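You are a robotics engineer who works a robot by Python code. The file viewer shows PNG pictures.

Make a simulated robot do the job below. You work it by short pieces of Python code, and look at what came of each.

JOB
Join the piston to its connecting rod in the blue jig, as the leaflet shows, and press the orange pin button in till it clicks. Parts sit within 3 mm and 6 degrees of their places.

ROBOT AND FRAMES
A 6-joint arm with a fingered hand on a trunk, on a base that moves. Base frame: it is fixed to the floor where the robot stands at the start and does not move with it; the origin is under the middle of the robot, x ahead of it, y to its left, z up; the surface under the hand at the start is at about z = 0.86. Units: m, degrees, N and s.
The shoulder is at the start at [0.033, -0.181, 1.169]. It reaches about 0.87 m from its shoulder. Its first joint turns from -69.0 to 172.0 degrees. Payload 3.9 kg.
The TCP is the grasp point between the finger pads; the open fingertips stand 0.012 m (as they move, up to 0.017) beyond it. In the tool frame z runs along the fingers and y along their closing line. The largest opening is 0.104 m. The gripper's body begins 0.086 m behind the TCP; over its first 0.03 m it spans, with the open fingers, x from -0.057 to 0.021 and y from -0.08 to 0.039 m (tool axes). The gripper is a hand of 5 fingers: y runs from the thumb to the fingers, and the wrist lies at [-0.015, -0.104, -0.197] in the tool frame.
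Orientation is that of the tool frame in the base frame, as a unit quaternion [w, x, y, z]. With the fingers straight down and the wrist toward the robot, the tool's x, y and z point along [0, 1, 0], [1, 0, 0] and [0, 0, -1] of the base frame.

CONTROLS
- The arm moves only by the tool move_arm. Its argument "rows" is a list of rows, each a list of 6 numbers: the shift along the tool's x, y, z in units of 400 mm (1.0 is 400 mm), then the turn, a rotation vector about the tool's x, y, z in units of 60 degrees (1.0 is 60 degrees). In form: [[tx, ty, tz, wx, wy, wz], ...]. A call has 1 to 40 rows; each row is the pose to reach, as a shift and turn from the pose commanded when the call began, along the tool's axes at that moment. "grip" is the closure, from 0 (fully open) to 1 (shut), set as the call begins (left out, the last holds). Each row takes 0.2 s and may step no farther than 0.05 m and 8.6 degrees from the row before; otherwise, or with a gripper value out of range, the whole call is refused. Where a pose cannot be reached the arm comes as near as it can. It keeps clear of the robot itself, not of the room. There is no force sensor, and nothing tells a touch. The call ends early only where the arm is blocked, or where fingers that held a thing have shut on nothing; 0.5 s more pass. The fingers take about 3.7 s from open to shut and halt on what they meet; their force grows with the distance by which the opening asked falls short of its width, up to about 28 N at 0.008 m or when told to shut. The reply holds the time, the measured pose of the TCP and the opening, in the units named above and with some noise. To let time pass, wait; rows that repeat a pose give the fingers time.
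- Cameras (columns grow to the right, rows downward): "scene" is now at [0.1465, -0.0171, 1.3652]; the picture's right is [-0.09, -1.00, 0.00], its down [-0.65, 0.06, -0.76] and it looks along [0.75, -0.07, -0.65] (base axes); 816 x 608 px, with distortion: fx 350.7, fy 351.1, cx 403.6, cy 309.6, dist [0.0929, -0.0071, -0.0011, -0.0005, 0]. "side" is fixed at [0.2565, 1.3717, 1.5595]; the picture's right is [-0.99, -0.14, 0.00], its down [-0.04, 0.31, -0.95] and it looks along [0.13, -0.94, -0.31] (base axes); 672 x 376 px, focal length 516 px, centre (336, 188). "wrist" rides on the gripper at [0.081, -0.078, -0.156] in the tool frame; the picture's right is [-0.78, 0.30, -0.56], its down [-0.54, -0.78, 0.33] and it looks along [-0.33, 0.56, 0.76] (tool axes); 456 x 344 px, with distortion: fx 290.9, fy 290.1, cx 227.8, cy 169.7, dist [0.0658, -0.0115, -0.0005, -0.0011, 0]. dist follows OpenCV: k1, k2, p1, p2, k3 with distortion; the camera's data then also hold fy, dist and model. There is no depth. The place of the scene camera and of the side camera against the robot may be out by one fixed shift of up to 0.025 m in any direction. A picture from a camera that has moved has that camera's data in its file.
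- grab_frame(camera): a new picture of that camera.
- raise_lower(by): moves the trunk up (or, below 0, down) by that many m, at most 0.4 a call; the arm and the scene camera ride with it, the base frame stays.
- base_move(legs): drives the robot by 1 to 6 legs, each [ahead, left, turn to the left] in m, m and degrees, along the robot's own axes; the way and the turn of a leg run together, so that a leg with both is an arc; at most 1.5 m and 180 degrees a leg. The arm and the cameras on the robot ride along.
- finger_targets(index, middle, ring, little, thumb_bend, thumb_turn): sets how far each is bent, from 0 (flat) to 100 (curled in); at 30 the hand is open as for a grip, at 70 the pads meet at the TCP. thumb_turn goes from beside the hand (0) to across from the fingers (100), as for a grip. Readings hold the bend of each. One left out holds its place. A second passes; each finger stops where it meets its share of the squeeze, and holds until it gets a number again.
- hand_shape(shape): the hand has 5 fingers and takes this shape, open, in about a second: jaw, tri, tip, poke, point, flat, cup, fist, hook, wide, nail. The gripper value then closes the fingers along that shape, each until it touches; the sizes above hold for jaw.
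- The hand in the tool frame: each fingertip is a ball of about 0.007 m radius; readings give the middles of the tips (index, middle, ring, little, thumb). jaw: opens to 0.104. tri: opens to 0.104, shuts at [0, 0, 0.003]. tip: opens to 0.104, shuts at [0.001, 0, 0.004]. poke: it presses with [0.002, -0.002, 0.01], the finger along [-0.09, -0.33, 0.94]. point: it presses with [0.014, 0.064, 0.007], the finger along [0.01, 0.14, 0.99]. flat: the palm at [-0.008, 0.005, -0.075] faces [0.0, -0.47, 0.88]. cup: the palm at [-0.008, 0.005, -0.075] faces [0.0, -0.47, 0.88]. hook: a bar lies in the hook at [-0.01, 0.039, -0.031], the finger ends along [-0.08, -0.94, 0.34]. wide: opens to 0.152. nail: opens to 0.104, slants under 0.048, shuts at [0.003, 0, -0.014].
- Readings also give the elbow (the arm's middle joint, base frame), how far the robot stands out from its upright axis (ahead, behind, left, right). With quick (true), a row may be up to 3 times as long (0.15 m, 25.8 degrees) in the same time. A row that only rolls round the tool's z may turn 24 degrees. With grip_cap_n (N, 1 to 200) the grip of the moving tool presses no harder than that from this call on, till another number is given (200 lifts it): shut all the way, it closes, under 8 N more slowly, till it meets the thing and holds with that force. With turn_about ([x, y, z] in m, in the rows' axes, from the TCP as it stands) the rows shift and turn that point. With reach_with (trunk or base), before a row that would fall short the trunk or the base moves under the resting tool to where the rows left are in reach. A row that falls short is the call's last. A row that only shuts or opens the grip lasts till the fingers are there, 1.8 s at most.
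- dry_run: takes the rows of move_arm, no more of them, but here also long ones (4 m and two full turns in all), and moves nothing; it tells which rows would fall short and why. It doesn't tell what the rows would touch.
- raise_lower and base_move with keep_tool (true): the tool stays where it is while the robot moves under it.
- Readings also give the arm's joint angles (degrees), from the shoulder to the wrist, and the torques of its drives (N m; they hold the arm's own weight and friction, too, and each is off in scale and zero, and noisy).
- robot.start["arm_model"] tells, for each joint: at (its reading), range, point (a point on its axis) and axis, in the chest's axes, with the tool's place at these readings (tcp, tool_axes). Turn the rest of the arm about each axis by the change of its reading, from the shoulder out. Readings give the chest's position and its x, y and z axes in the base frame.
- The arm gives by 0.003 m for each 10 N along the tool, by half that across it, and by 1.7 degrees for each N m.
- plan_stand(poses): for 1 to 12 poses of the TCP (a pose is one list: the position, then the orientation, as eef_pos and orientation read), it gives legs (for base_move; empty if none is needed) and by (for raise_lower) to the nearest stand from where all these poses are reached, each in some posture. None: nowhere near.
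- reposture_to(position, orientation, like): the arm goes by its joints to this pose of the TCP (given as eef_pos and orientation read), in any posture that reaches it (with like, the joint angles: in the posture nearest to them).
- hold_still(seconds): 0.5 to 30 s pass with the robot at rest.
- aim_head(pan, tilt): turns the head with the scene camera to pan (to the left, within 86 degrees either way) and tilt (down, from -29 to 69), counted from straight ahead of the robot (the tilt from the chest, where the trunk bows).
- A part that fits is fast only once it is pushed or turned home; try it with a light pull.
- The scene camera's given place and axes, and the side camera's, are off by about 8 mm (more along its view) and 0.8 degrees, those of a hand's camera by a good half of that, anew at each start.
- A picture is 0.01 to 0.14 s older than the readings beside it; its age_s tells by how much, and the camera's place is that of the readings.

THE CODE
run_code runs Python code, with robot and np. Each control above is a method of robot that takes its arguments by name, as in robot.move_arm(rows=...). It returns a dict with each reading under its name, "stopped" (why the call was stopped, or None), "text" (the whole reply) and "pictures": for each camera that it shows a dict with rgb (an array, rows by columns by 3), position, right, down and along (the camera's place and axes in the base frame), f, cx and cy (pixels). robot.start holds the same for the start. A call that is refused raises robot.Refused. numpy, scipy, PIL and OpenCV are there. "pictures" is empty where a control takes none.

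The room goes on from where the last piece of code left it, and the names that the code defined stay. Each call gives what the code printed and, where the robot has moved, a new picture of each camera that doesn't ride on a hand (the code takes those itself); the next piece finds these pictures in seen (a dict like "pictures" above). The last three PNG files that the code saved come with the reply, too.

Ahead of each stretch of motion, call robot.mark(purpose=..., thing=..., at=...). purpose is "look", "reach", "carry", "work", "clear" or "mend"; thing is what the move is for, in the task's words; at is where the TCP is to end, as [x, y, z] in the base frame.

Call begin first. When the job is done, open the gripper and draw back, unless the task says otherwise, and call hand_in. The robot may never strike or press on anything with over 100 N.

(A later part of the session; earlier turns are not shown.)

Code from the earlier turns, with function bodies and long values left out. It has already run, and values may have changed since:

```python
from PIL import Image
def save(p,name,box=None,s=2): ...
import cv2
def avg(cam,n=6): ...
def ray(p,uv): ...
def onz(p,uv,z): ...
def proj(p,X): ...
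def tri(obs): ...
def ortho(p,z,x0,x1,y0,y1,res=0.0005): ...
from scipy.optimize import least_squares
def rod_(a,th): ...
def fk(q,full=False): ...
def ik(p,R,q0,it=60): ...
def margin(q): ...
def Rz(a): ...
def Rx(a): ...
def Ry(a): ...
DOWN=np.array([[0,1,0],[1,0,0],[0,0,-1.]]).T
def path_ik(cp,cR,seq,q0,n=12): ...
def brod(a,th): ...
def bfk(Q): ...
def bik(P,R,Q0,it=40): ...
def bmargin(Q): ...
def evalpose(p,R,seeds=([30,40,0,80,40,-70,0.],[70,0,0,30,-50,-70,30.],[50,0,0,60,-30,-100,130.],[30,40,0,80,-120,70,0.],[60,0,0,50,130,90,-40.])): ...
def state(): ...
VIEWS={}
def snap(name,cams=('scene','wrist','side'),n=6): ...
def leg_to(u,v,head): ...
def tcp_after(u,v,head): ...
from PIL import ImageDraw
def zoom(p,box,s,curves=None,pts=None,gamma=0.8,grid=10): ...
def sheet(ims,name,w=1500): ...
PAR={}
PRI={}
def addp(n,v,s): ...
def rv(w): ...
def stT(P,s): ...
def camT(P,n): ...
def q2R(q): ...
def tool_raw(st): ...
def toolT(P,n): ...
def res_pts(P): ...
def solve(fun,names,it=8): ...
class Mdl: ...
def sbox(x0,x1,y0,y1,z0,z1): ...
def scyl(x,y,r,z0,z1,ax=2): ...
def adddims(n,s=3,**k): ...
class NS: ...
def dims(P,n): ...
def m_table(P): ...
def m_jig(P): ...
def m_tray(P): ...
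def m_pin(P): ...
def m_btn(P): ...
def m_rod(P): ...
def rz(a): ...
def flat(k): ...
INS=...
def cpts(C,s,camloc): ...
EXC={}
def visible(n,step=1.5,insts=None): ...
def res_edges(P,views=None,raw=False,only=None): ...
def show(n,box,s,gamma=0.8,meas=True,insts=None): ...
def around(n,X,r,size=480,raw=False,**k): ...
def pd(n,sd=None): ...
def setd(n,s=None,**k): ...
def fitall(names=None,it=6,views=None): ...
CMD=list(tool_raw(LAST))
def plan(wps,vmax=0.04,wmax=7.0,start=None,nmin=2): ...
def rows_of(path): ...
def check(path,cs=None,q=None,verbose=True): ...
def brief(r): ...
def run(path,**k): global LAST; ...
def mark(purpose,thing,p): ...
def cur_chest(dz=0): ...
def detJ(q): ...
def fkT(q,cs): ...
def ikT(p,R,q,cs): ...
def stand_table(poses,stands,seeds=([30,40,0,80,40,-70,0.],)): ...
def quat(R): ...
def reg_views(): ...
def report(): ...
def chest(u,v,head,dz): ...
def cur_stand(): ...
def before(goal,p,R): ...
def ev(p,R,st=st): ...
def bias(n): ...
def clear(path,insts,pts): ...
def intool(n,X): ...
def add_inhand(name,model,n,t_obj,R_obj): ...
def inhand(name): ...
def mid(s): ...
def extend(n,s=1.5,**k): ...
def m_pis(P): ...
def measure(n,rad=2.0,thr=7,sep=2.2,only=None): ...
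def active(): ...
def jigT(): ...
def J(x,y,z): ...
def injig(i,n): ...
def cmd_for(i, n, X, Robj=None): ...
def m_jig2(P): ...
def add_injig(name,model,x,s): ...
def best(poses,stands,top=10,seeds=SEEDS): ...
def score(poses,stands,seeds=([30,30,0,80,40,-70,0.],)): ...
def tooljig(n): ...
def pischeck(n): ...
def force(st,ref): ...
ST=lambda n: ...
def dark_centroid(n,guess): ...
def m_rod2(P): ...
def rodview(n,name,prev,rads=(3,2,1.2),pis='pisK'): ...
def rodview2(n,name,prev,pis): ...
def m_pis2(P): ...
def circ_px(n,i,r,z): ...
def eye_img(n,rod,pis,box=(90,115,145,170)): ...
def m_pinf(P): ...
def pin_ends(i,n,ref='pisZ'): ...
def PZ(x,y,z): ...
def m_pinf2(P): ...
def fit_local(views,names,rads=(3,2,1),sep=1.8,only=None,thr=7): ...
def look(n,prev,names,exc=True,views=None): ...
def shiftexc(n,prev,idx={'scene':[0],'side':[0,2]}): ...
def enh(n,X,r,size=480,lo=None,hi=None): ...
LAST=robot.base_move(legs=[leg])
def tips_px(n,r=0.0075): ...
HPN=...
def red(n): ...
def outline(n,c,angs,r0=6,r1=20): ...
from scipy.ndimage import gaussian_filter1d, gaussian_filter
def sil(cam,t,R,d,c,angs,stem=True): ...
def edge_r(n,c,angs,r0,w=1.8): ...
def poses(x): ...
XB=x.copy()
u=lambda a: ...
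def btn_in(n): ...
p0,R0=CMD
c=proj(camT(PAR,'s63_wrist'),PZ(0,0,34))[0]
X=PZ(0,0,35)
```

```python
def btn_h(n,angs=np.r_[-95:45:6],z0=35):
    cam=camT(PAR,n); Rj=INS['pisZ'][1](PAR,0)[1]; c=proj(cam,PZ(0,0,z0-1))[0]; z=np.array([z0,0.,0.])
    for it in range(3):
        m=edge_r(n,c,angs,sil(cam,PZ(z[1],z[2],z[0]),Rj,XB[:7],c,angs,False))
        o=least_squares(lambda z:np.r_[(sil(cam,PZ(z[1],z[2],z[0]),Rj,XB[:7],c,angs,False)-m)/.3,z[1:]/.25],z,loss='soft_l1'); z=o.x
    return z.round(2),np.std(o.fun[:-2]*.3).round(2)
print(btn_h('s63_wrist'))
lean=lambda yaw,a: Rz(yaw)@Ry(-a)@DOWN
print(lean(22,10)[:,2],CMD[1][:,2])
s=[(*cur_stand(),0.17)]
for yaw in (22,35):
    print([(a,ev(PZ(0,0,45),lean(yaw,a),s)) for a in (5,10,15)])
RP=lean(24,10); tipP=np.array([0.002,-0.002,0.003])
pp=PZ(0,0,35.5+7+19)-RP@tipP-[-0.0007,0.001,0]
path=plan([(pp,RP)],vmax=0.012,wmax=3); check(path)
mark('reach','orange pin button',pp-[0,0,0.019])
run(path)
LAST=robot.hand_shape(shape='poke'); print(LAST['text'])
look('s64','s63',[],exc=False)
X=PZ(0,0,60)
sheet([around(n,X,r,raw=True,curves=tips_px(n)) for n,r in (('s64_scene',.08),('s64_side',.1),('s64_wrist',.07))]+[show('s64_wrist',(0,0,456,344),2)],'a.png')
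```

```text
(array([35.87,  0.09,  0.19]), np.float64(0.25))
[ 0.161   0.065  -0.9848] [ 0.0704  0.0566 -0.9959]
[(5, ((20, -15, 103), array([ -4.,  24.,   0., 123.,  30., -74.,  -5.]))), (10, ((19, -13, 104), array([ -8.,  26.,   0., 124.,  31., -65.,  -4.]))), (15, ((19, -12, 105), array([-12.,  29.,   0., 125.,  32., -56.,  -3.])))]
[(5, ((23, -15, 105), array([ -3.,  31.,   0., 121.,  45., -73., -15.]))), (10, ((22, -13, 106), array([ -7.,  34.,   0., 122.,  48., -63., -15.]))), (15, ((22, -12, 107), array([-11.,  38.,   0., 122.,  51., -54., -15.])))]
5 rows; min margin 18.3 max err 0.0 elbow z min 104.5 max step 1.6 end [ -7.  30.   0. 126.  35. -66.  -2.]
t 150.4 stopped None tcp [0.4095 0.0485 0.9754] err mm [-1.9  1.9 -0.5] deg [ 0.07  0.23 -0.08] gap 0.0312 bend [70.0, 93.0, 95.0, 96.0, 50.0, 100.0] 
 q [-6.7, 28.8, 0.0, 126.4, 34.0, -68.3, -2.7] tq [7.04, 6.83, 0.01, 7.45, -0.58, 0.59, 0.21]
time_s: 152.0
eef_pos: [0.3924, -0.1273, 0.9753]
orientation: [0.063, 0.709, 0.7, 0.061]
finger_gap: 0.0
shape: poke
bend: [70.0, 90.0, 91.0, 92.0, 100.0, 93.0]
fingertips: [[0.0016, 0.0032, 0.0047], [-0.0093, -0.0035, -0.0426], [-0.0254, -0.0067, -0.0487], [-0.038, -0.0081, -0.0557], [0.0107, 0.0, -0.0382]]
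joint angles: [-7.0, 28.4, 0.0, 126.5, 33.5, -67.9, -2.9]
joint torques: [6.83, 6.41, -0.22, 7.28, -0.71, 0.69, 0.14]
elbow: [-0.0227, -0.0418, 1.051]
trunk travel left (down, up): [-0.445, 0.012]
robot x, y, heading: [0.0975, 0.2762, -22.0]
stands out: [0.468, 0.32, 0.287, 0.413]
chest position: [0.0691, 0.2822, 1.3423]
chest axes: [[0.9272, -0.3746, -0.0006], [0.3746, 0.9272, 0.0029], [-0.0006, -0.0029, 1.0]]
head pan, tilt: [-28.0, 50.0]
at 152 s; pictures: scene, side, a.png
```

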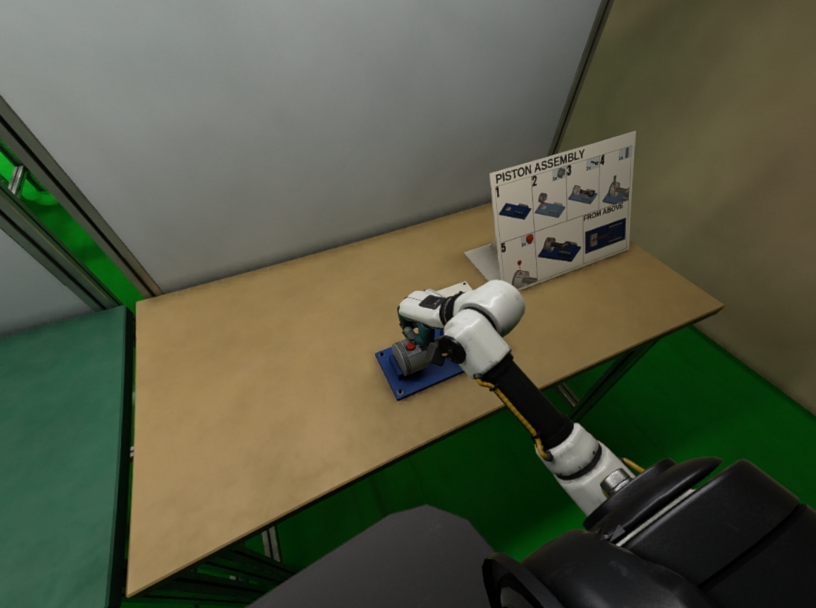

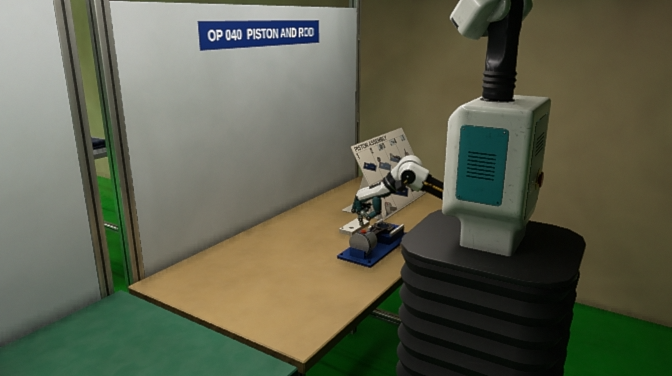

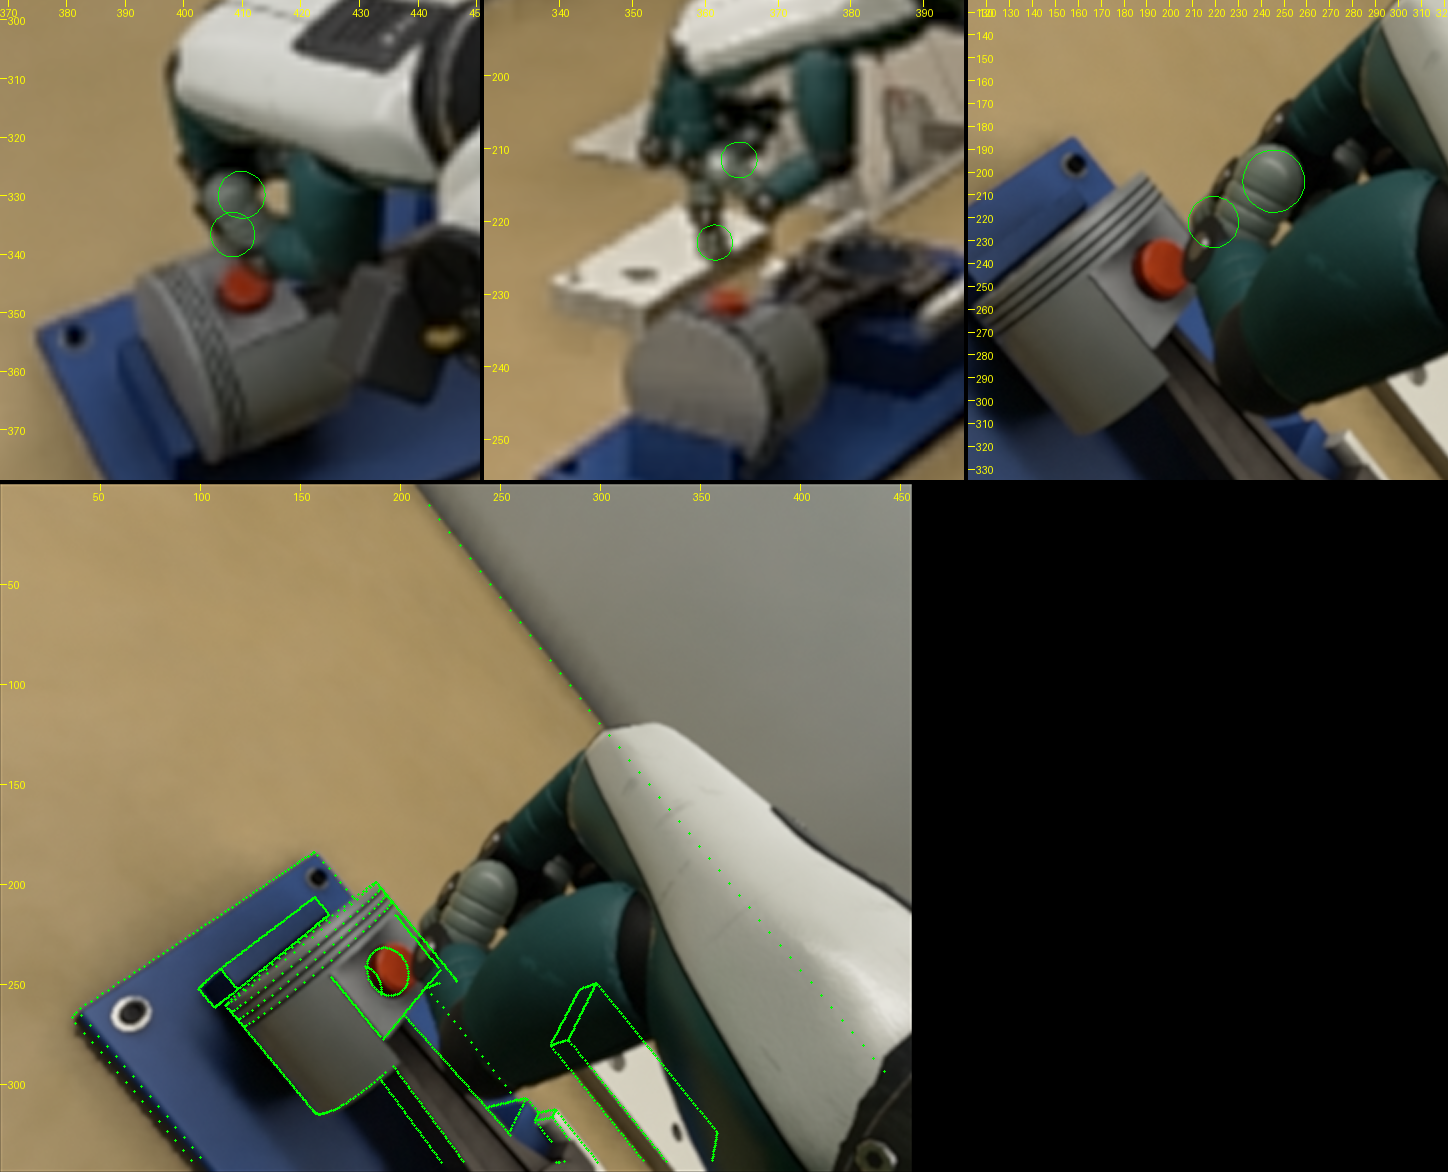

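```python
HPK=[(204,240),(208,218),(222,203),(232,186),(245,168),(290,125),(302,117),(335,115),(456,200),(456,344),(372,344),(328,284),(255,306),(234,306),(217,288),(218,268),(209,252)]
def reg_poke(n):
    c=proj(camT(PAR,n+'_wrist'),PZ(0,0,33))[0]
    EXC[n+'_wrist']=[HPK,[tuple(c+17*v) for v in u(np.r_[0:360:30])]]
    fit_local([n+'_wrist'],[f'v_{n}_wrist'],(3,2,1))
    t,R=toolT(PAR,n+'_w'); tj,Rj=INS['pisZ'][1](PAR,0); ft=np.array(ST(n)['fingertips'][0])
    print('tip',ft,'in piston',((t+R@ft-tj)@Rj*1e3).round(2),'bias',bias(n)); return t+R@ft
tip=reg_poke('s64'); print(btn_h('s64_wrist',np.r_[-110:-35:5,50:100:5]))
p0,R0=CMD; pcon=p0+PZ(0.6,0.2,35.9+7)-tip
mark('work','orange pin button',pcon-[0,0,0.002])
path=plan([(pcon+[0,0,0.008],R0),(pcon+[0,0,0.001],R0)],vmax=0.005)+[(pcon-[0,0,z],R0) for z in (0.0005,0.002,0.0035,0.005,0.0065,0.008,0.009)]; check(path)
run(path,grip_cap_n=200); print(LAST['text'])
look('s65','s64',[],exc=False); reg_poke('s65'); print(force(ST('s65'),ST('s64')))
X=PZ(0,0,45)
sheet([around(n,X,r,raw=True) for n,r in (('s65_scene',.06),('s65_side',.07),('s65_wrist',.05))]+[show('s65_wrist',(100,140,300,344),3)],'a.png')
```

```text
n 495 med 0.13
v_s64_wrist [-0.0003 -0.0002  0.0005 -0.029  -0.0233  0.005 ] [0.0002 0.0002 0.0002 0.0489 0.0455 0.0293]
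tip [0.0016 0.0032 0.0047] in piston [ 5.57  3.41 60.02] bias [-0.0003  0.0026 -0.0007]
(array([35.24,  0.06,  0.45]), np.float64(0.63))
13 rows; min margin 18.3 max err 0.01 elbow z min 105.3 max step 0.8 end [ -9.  29.   0. 123.  35. -63.  -5.]
t 155.2 stopped None tcp [0.4058 0.0441 0.9566] err mm [-0.7  0.6  6.9] deg [ 0.02 -0.86 -0.04] gap 0.0 bend [71.0, 93.0, 95.0, 96.0, 100.0, 100.0] 
 q [-9.1, 28.2, 0.0, 124.5, 33.4, -63.6, -4.7] tq [1.13, 4.29, 0.25, 2.19, 0.05, -1.06, -0.02]
time_s: 155.2
eef_pos: [0.3869, -0.1302, 0.9566]
orientation: [0.069, 0.709, 0.699, 0.064]
finger_gap: 0.0
shape: poke
bend: [71.0, 93.0, 95.0, 96.0, 100.0, 100.0]
fingertips: [[0.0009, 0.0013, 0.003], [-0.0096, -0.0041, -0.0465], [-0.0256, -0.007, -0.0553], [-0.0364, -0.0087, -0.0612], [0.0065, -0.0029, -0.0407]]
joint angles: [-9.1, 28.2, 0.0, 124.5, 33.4, -63.6, -4.7]
joint torques: [1.13, 4.29, 0.25, 2.19, 0.05, -1.06, -0.02]
elbow: [-0.0315, -0.0339, 1.0517]
joints allow a turn about the tool's z of: [40.0, -90.0]
trunk travel left (down, up): [-0.445, 0.012]
robot x, y, heading: [0.0975, 0.2761, -22.0]
stands out: [0.46, 0.32, 0.287, 0.411]
chest position: [0.068, 0.2829, 1.3424]
chest axes: [[0.9272, -0.3746, 0.0007], [0.3746, 0.9272, 0.0026], [-0.0016, -0.0021, 1.0]]
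head pan, tilt: [-28.0, 50.0]
n 487 med 0.17
v_s65_wrist [-0.0017 -0.     -0.0005 -0.0456  0.034   0.0841] [0.0002 0.0002 0.0002 0.0475 0.0448 0.028 ]
tip [0.0009 0.0013 0.003 ] in piston [-0.63 -1.58 43.53] bias [0.0002 0.0023 0.0076]
(array([-1. , -1.6, 14.6]), array([1.5, 0.8, 1.5]))
at 155 s; pictures: scene, side, a.png
```

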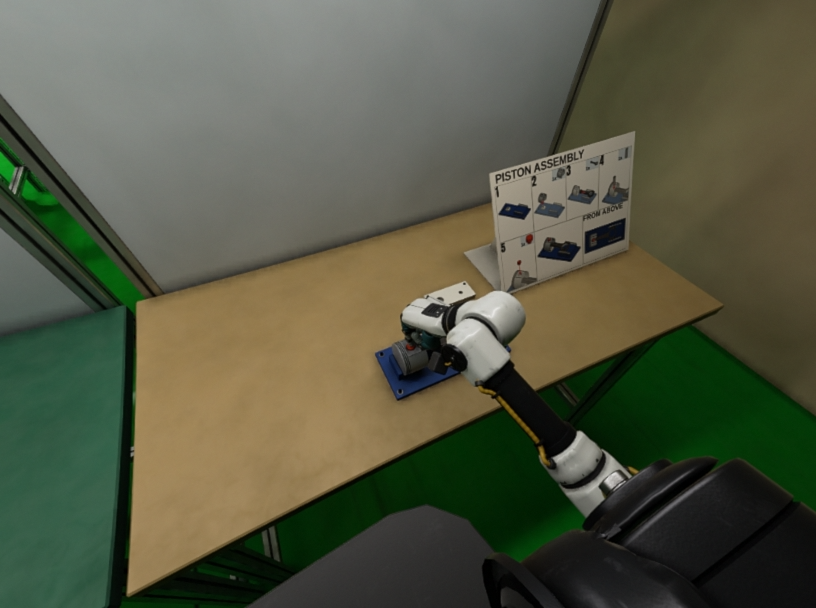

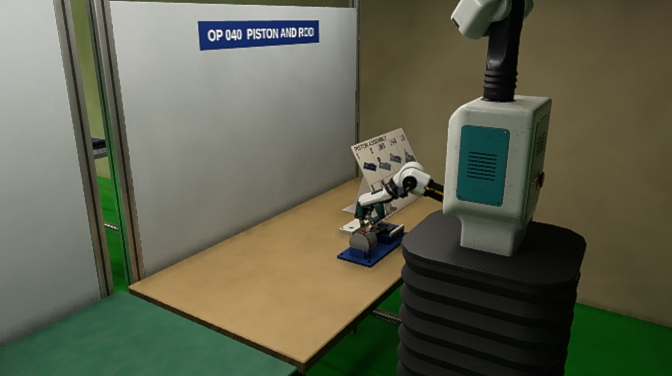

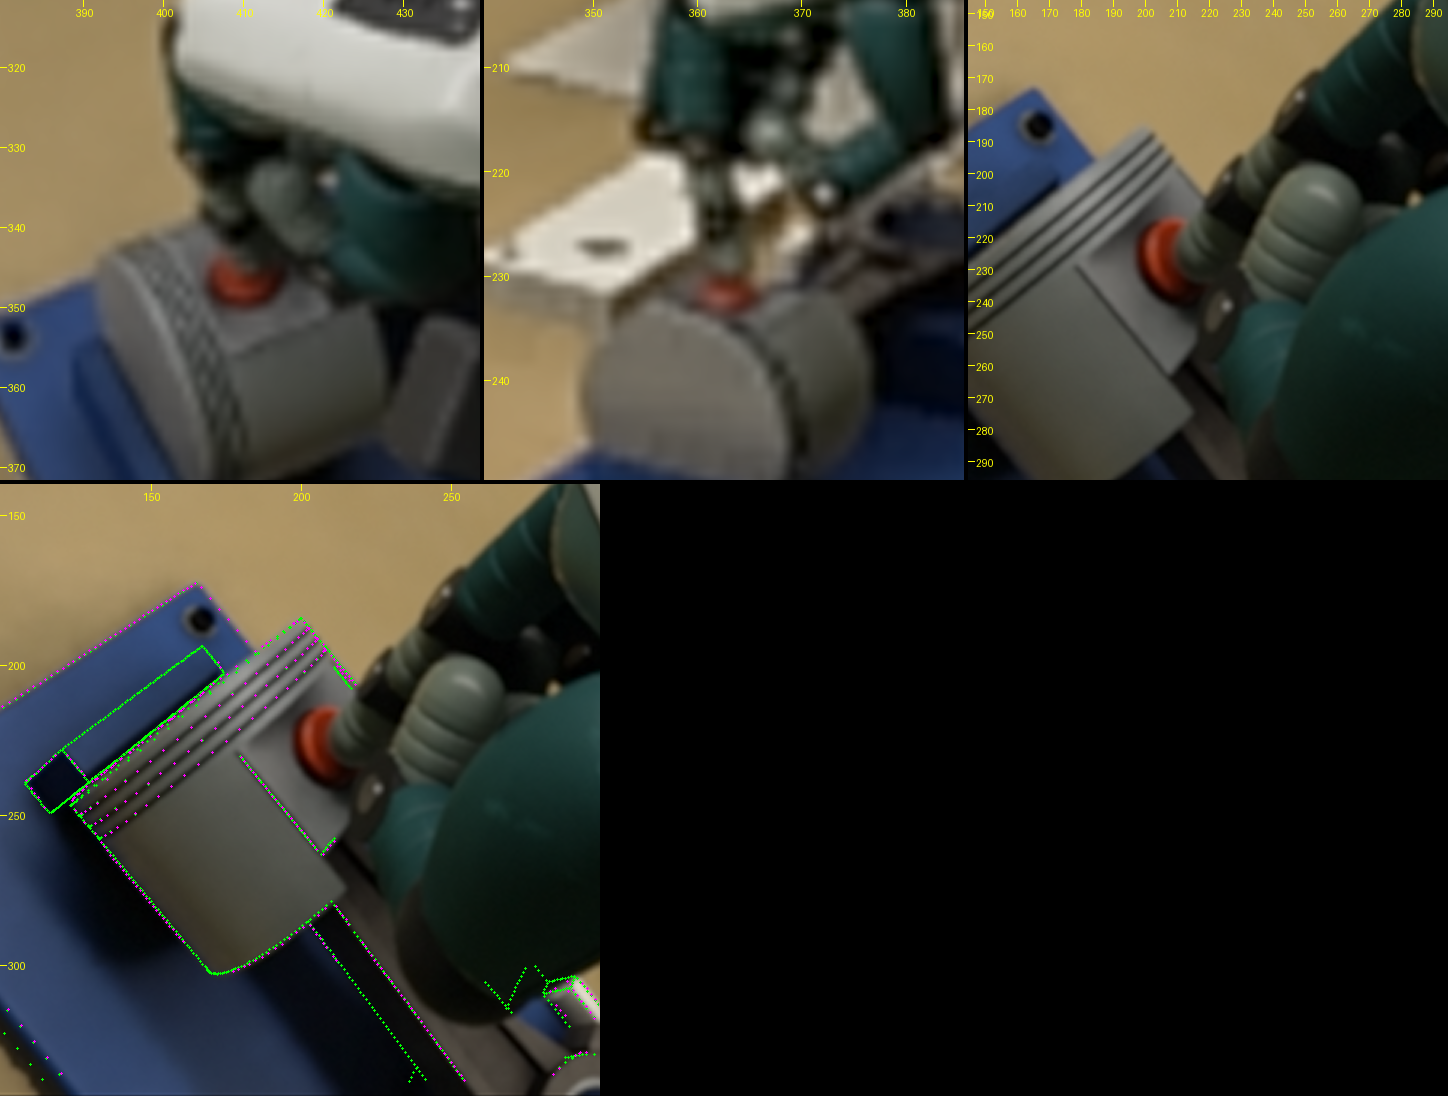

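```python
def side_prof(n,az=np.r_[-35:36:3],zz=np.arange(26,42,0.1)):
    cam=camT(PAR,n); d=cam['position']-PZ(0,0,33); a=np.arctan2(d[1],d[0])+np.radians(az)
    tj,Rj=INS['pisZ'][1](PAR,0); P=np.stack(np.broadcast_arrays(8.65*np.cos(a)[None],8.65*np.sin(a)[None],zz[:,None]),-1)
    uv=proj(cam,tj+P.reshape(-1,3)@Rj.T/1e3).reshape(len(zz),len(az),2).astype(np.float32)
    return zz,cv2.remap(VIEWS[n]['flt'],uv[...,0],uv[...,1],cv2.INTER_CUBIC).mean(1)
def band(n):
    zz,p=side_prof(n); Y=p@[.3,.59,.11]; g=gaussian_filter1d(Y,3,order=1)
    lo=zz[np.where(zz<31.5,g,9).argmin()]; hi=zz[np.where(zz>31,g,-9).argmax()]; return round(lo,1),round(hi,1),round(hi-lo,1)
def plotprof(ns,name):
    im=Image.new('RGB',(960,500),'white'); d=ImageDraw.Draw(im)
    for z in range(26,42): d.line([((z-26)*60,0),((z-26)*60,500)],fill=(220,220,220)); d.text(((z-26)*60+2,2),str(z),fill='black')
    for k,(n,col) in enumerate(zip(ns,['red','green','blue','black','magenta','orange'])):
        zz,p=side_prof(n); Y=p@[.3,.59,.11]; d.line([((z-26)*60,500-y*4) for z,y in zip(zz,Y)],fill=col,width=2); d.text((5,20+14*k),n,fill=col)
    im.save(name)
from PIL import ImageDraw
for n in ('s63','s64','s65'): print(n,band(n+'_wrist'),band(n+'_scene'))
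plotprof(['s63_wrist','s64_wrist','s65_wrist'],'b.png')
sheet([around(n+'_wrist',PZ(0,0,33),0.018,raw=True) for n in ('s63','s64','s65')],'a.png')
```

```text
s63 (np.float64(28.8), np.float64(35.3), np.float64(6.5)) (np.float64(29.2), np.float64(36.3), np.float64(7.1))
s64 (np.float64(28.8), np.float64(35.3), np.float64(6.5)) (np.float64(29.2), np.float64(36.2), np.float64(7.0))
s65 (np.float64(29.2), np.float64(33.6), np.float64(4.4)) (np.float64(28.5), np.float64(34.7), np.float64(6.2))
at 155 s; pictures: b.png, a.png
```

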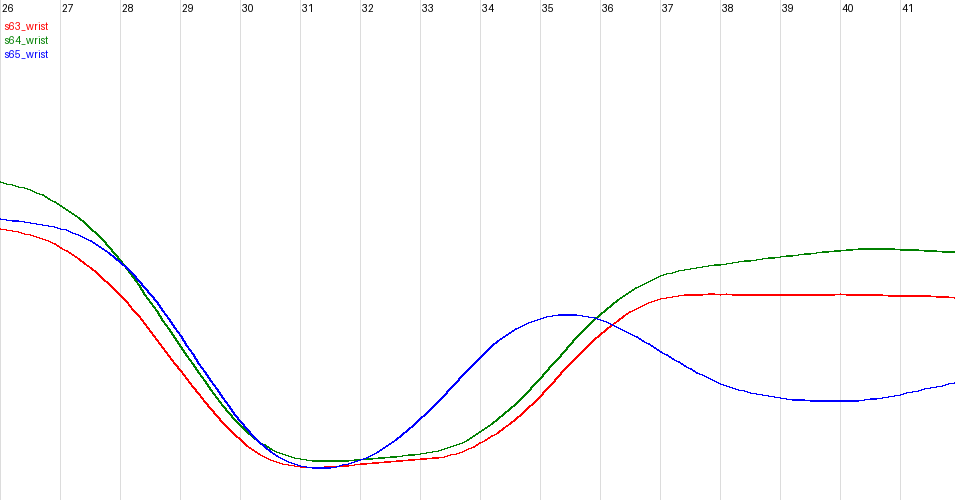

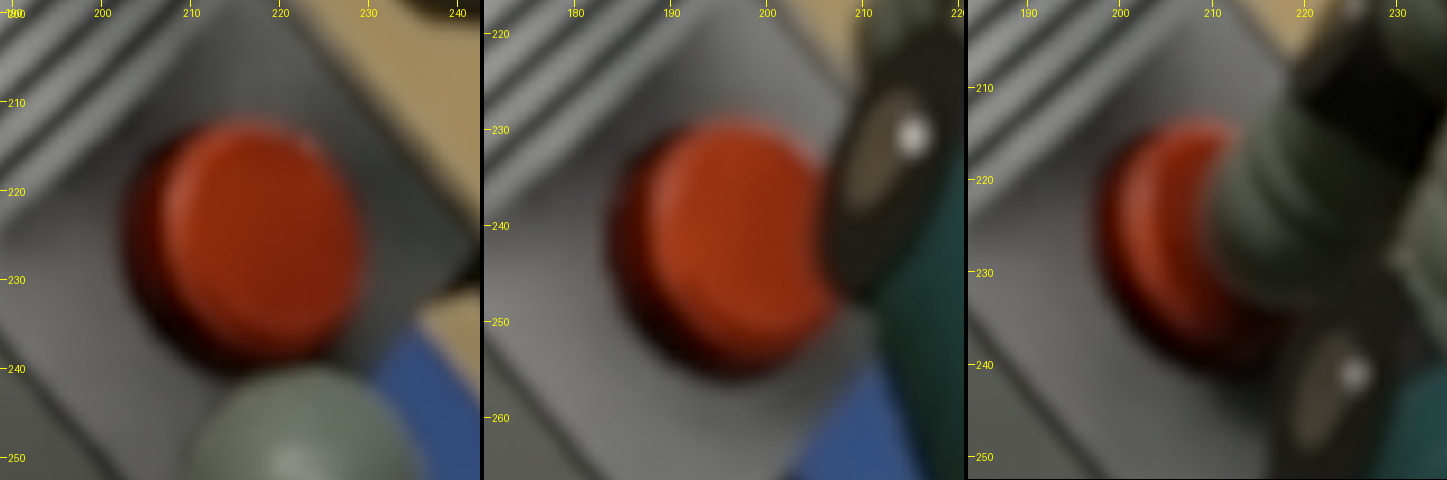

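```python
p0,R0=CMD
run([(p0+[0,0.0001*k,-0.0014*k],R0) for k in range(1,6)])
look('s66','s65',[],exc=False); reg_poke('s66'); print(force(ST('s66'),ST('s64')))
print(band('s66_wrist'),band('s66_scene'))
plotprof(['s63_wrist','s64_wrist','s65_wrist','s66_wrist'],'b.png')
X=PZ(0,0,45)
sheet([around(n,X,r,raw=True) for n,r in (('s66_scene',.06),('s66_side',.07),('s66_wrist',.05))]+[around(n+'_wrist',PZ(0,0,33),0.018,raw=True) for n in ('s64','s65','s66')],'a.png')
```

```text
t 156.7 stopped None tcp [0.4111 0.0452 0.9565] err mm [ 4.5  1.2 13.8] deg [ 0.26 -1.56 -0.13] gap 0.0 bend [72.0, 93.0, 95.0, 96.0, 100.0, 100.0] 
 q [-9.0, 27.8, 0.0, 124.0, 33.3, -62.8, -5.3] tq [-4.37, 4.1, -0.17, -1.84, 1.2, -3.24, 0.0]
n 343 med 0.2
v_s66_wrist [-0.0011 -0.0015  0.0012  0.0352  0.032  -0.1278] [0.0002 0.0002 0.0003 0.0551 0.0518 0.0327]
tip [ 0.0036 -0.0029  0.0021] in piston [-2.74  2.73 41.75] bias [0.0031 0.0054 0.0127]
(array([ 3.7, -3.5, 24.9]), array([1.5, 0.9, 1.5]))
(np.float64(29.0), np.float64(36.5), np.float64(7.5)) (np.float64(26.0), np.float64(38.1), np.float64(12.1))
at 157 s; pictures: scene, side, b.png, a.png
```

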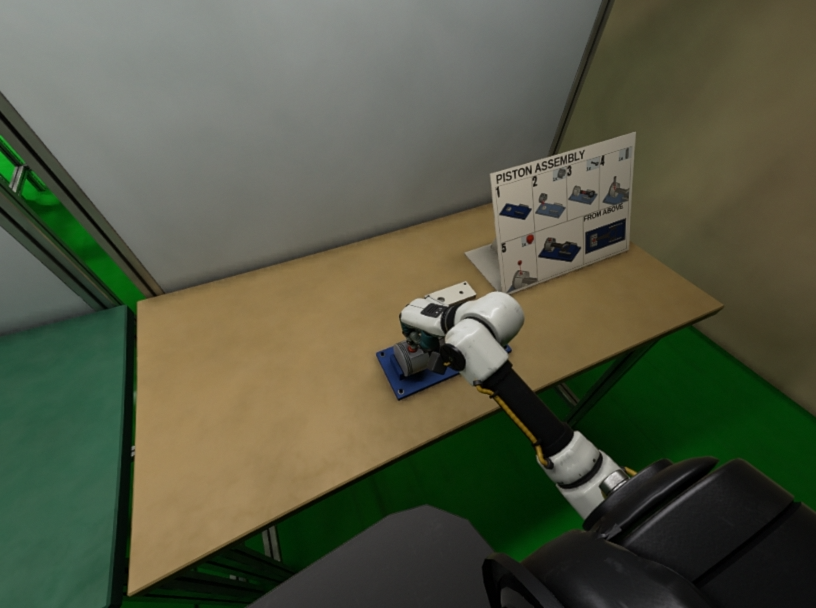

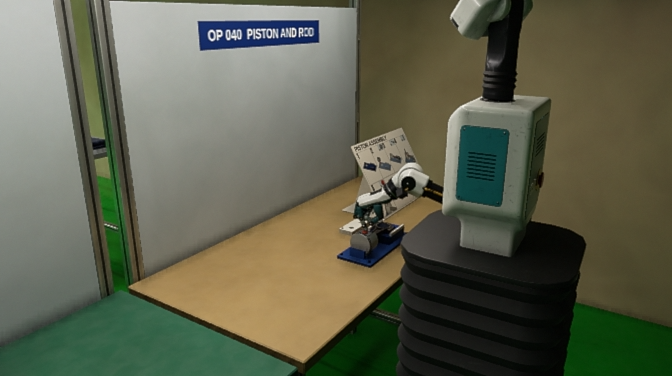

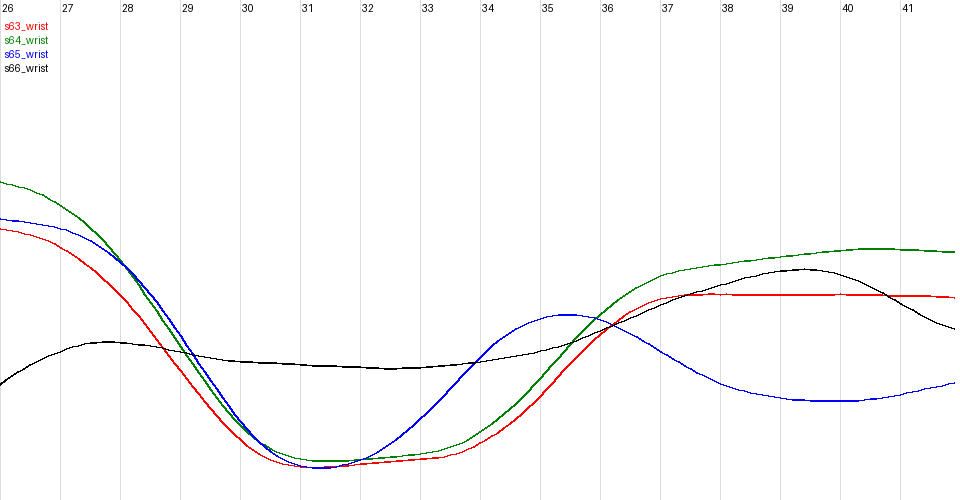

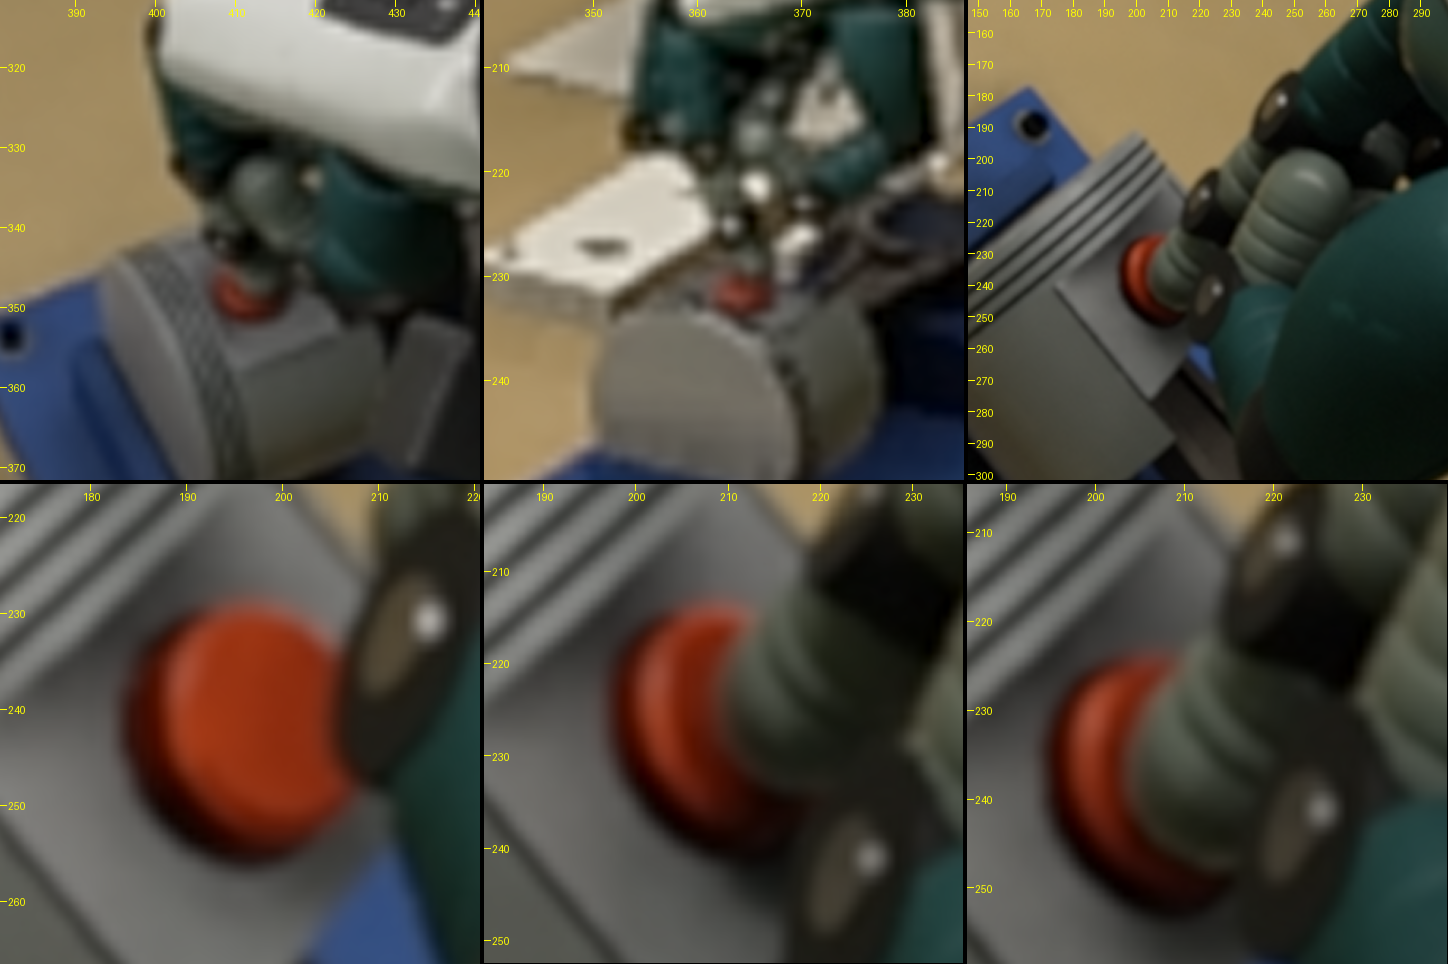

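```python
p0,R0=CMD
mark('clear','orange pin button',p0+[0,0,0.034])
run([(p0+[0,0,z],R0) for z in (0.003,0.006,0.009,0.011,0.013,0.015,0.018,0.023,0.029,0.034)])
look('s67','s66',[],exc=False); reg_poke('s67')
print(band('s67_wrist'),band('s67_scene'))
X=PZ(0,0,35)
sheet([around(n,X,r) for n,r in (('s67_scene',.08),('s67_side',.08),('s67_wrist',.07))]+[around(n,X,r) for n,r in (('s66_scene',.08),('s66_side',.08),('s66_wrist',.07))]+[around(n+'_wrist',PZ(0,0,33),0.018,raw=True) for n in ('s64','s65','s67')],'a.png')
```

```text
t 159.6 stopped None tcp [0.4062 0.0448 0.9775] err mm [-0.3  0.8  0.8] deg [-0.09 -0.19 -0.11] gap 0.0 bend [71.0, 93.0, 95.0, 96.0, 100.0, 100.0] 
 q [-8.2, 30.5, 0.0, 127.3, 34.2, -66.7, -1.5] tq [6.54, 6.82, 0.36, 7.09, -0.66, 0.68, 0.14]
n 458 med 0.25
v_s67_wrist [ 0.0005 -0.0013  0.0016  0.1372 -0.0214  0.1165] [0.0002 0.0003 0.0003 0.06   0.0537 0.0355]
tip [0.0015 0.0002 0.0035] in piston [-0.12 -1.69 61.36] bias [ 0.0018  0.0015 -0.0009]
(np.float64(28.9), np.float64(33.6), np.float64(4.7)) (np.float64(27.9), np.float64(33.9), np.float64(6.0))
at 160 s; pictures: scene, side, a.png
```

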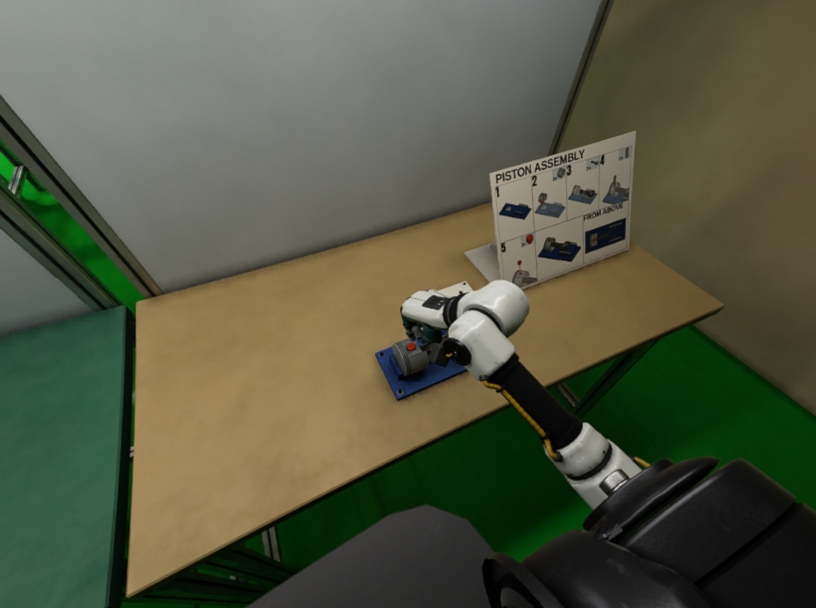

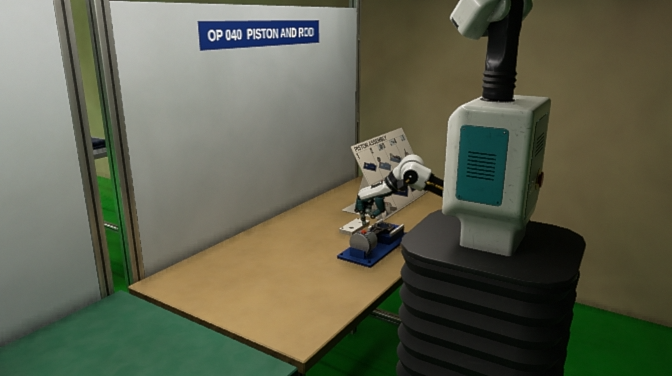

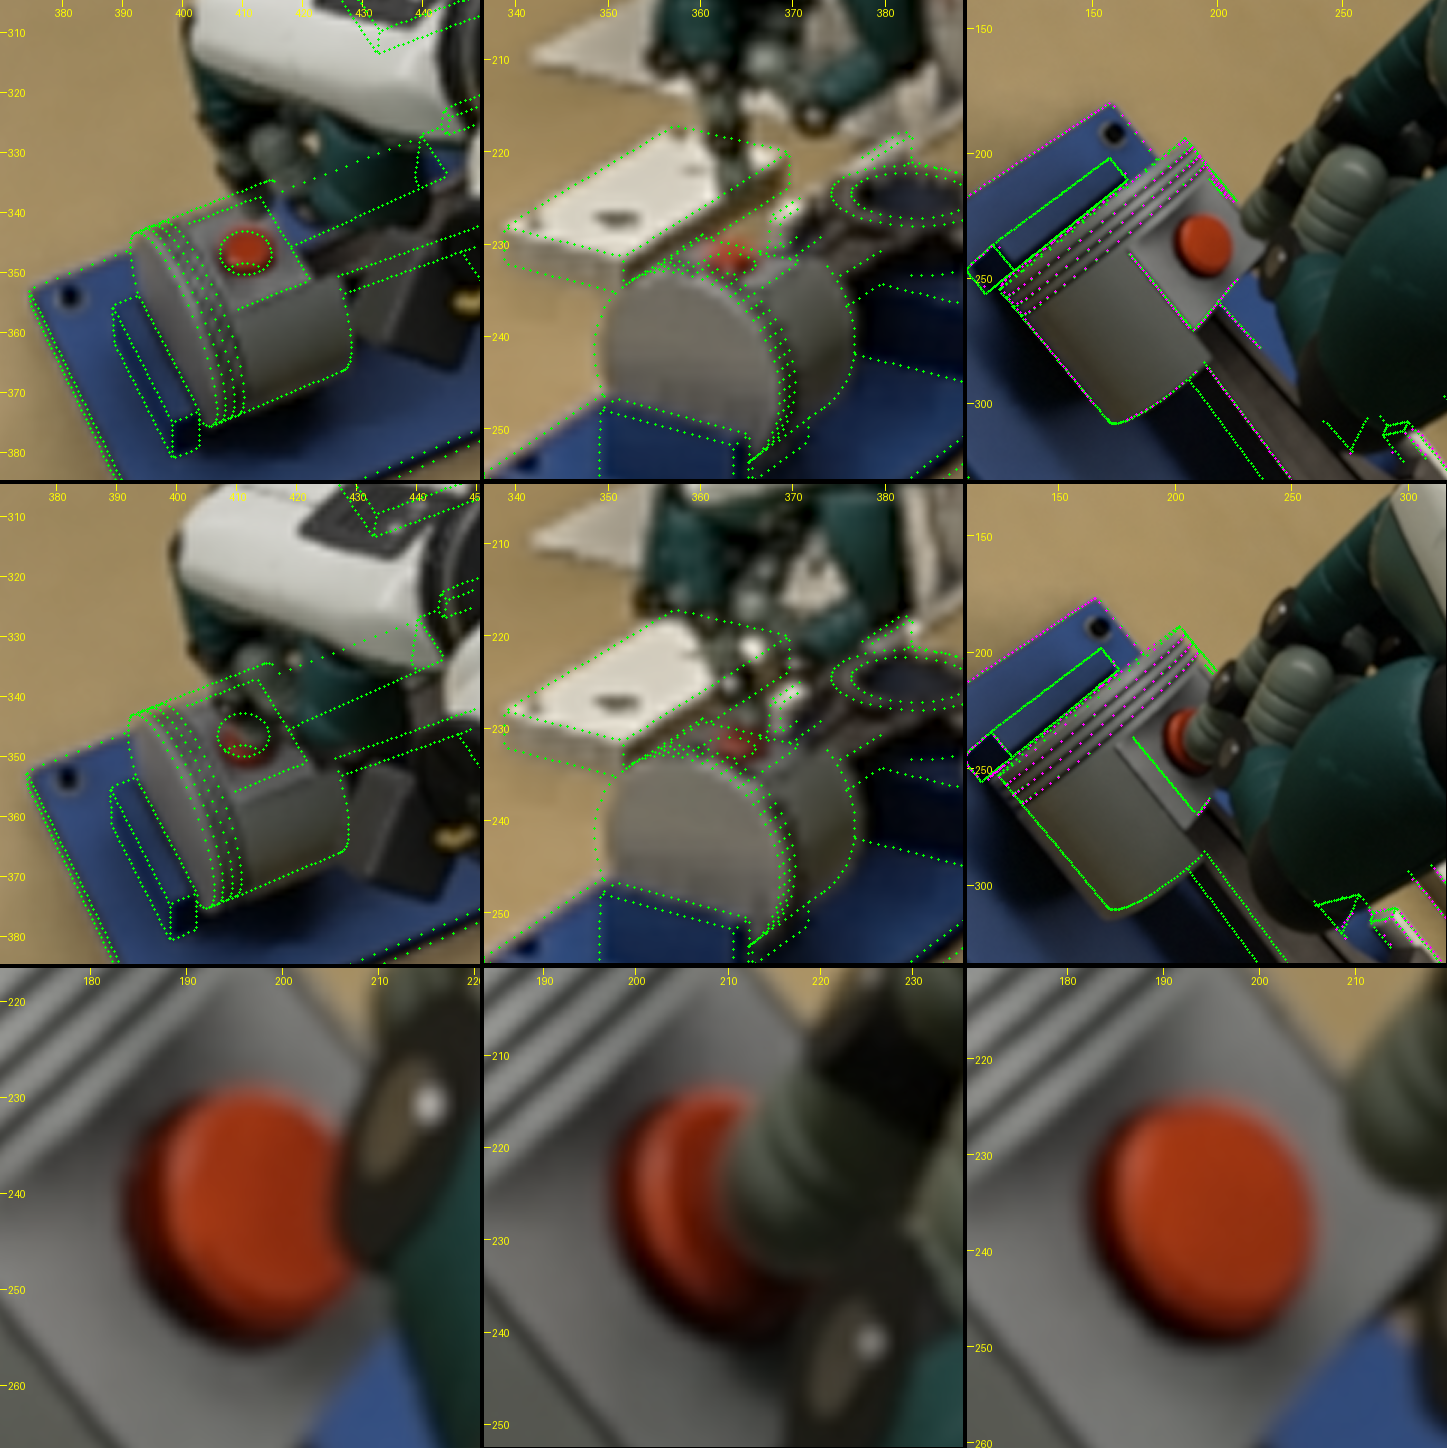

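```python
EXC['s67_scene']=[[(398,305),(410,290),(470,288),(500,277),(532,292),(530,320),(510,340),(520,362),(570,430),(640,470),(816,470),(816,608),(480,608),(560,500),(520,440),(480,388),(462,368),(435,368),(427,358),(430,345),(420,343),(408,341),(402,330)]]
EXC['s67_side']=[[(352,212),(356,190),(400,152),(425,155),(450,200),(440,205),(405,192),(386,203),(383,215),(374,220),(367,218),(366,227),(360,227),(358,214)],[(400,235),(440,205),(600,240),(600,376),(398,376)]]
old=(PAR['p_pisZ'].copy(),PAR['p_rodZ'].copy()); print(old,PRI['p_pisZ'],PRI['p_rodZ'])
PAR['v_s67_wrist'][:]=0
fit_local(['s67_wrist','s67_scene','s67_side'],['v_s67_wrist','v_s67_scene','p_pisZ','p_rodZ'],(3,2,1.5,1))
print(band('s67_wrist'),btn_h('s67_wrist',z0=34),bias('s67'))
X=PZ(0,0,20)
sheet([around(n,X,r,size=700) for n,r in (('s67_scene',.08),('s67_wrist',.08))],'a.png')
print(PAR['d_jig'])
```

```text
(array([-0.2653,  0.3903, 51.354 ,  0.2071, -0.2903,  0.3597]), array([-0.0762, -0.2688, 51.1675,  0.3065,  0.0362,  0.4719])) (array([-0.2466,  0.6397, 51.2204,  0.1656, -0.1766,  0.289 ]), array([0.5, 0.5, 0.2, 0.3, 0.3, 0.7])) (array([-0.65, -0.03, 51.25, -0.06, -0.11,  0.73]), array([1. , 1. , 0.3, 0.3, 0.3, 1. ]))
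n 1114 med 0.1
v_s67_wrist [-0.0002 -0.001  -0.0004  0.1477  0.0633  0.0006] [0.0004 0.0003 0.0003 0.0679 0.0646 0.0386]
v_s67_scene [-0.0002  0.     -0.0004 -0.0193 -0.0246  0.0133] [0.0005 0.0005 0.0004 0.0313 0.0328 0.0345]
p_pisZ [-1.498   0.1072 51.1664  0.2521 -0.3114 -0.2258] [0.1776 0.1506 0.1867 0.1876 0.1836 0.1398]
p_rodZ [-1.8616  0.4545 51.1458 -0.     -0.1134  1.0356] [0.3541 0.4856 0.2879 0.2783 0.2936 0.2949]
(np.float64(29.2), np.float64(34.0), np.float64(4.8)) (array([34.47,  0.03,  0.21]), np.float64(0.14)) [-0.      0.0016  0.    ]
[  61.3831 -225.039    59.7853   10.4245   50.7    -214.5      49.3
   11.8      18.3473  -24.3841   13.8225   20.6871    9.9816   44.1701
 -204.7005  -96.5331   39.8775 -105.4305   39.6819   51.1424   25.9853
   29.6386   39.9646   36.2616    6.8   ]
at 160 s; pictures: a.png
```

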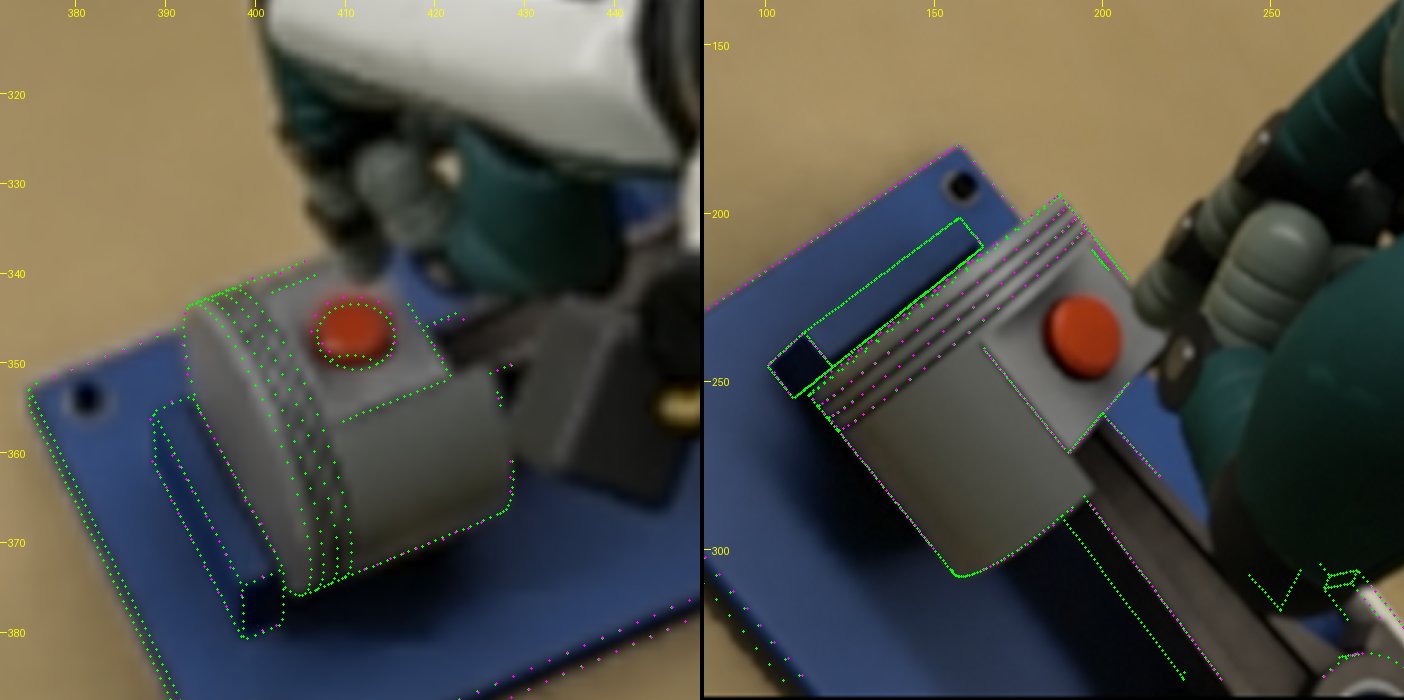

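```python
RN=lean(22,1.5)
pn=PZ(0,0,29.8)-RN@[0.0025,-0.0003,-0.0063]-[-0.0005,0.0013,0.0004]
mark('reach','orange pin button',pn)
LAST=robot.hand_shape(shape='nail')
h=(pn+[0,0,0.026],RN)
path=plan([h],vmax=0.002,wmax=0.9); print(len(path))
path+=plan([(pn+[0,0,0.003],RN)],vmax=0.006,start=h); check(path)
run(path,grip=0.73)
look('s68','s67',[],exc=False)
c=proj(camT(PAR,'s68_wrist'),PZ(0,0,33))[0]
EXC['s68_wrist']=[HPN,[tuple(c+18*v) for v in u(np.r_[0:360:30])]]
fit_local(['s68_wrist'],['v_s68_wrist'],(3,2,1))
print(intool('s68',PZ(0,0,29.8)),bias('s68'),LAST['fingertips'],band('s68_wrist'),btn_h('s68_wrist',z0=34.4))
X=PZ(0,0,35)
sheet([around(n,X,r,raw=True) for n,r in (('s68_scene',.05),('s68_side',.05),('s68_wrist',.035))]+[show('s68_wrist',(120,150,280,320),2.8)],'a.png')
```

```text
12
18 rows; min margin 17.3 max err 0.01 elbow z min 103.4 max step 1.6 end [ -3.  22.   0. 120.  29. -76.  -7.]
t 164.8 stopped None tcp [0.4091 0.0454 0.9359] err mm [-0.2  0.2 -1.1] deg [ 0.14 -0.25  0.12] gap 0.0288 bend [71.0, 93.0, 95.0, 96.0, 50.0, 100.0] 
 q [-2.6, 20.5, 0.0, 120.1, 27.9, -76.9, -7.6] tq [6.94, 5.62, 0.54, 8.38, -0.55, 0.7, 0.2]
n 343 med 0.19
v_s68_wrist [-0.0012  0.0003 -0.0008 -0.0636  0.0609 -0.0633] [0.0002 0.0002 0.0003 0.0573 0.0434 0.0567]
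[ 0.0021 -0.001  -0.0044] [-0.      0.0019 -0.0006] [[0.0023, 0.0214, -0.0143], [-0.0096, -0.0041, -0.0465], [-0.0256, -0.007, -0.0553], [-0.0367, -0.0082, -0.0615], [0.0018, -0.0217, -0.015]] (np.float64(29.0), np.float64(34.0), np.float64(5.0)) (array([35.03,  0.12,  0.6 ]), np.float64(0.2))
at 165 s; pictures: scene, side, a.png
```

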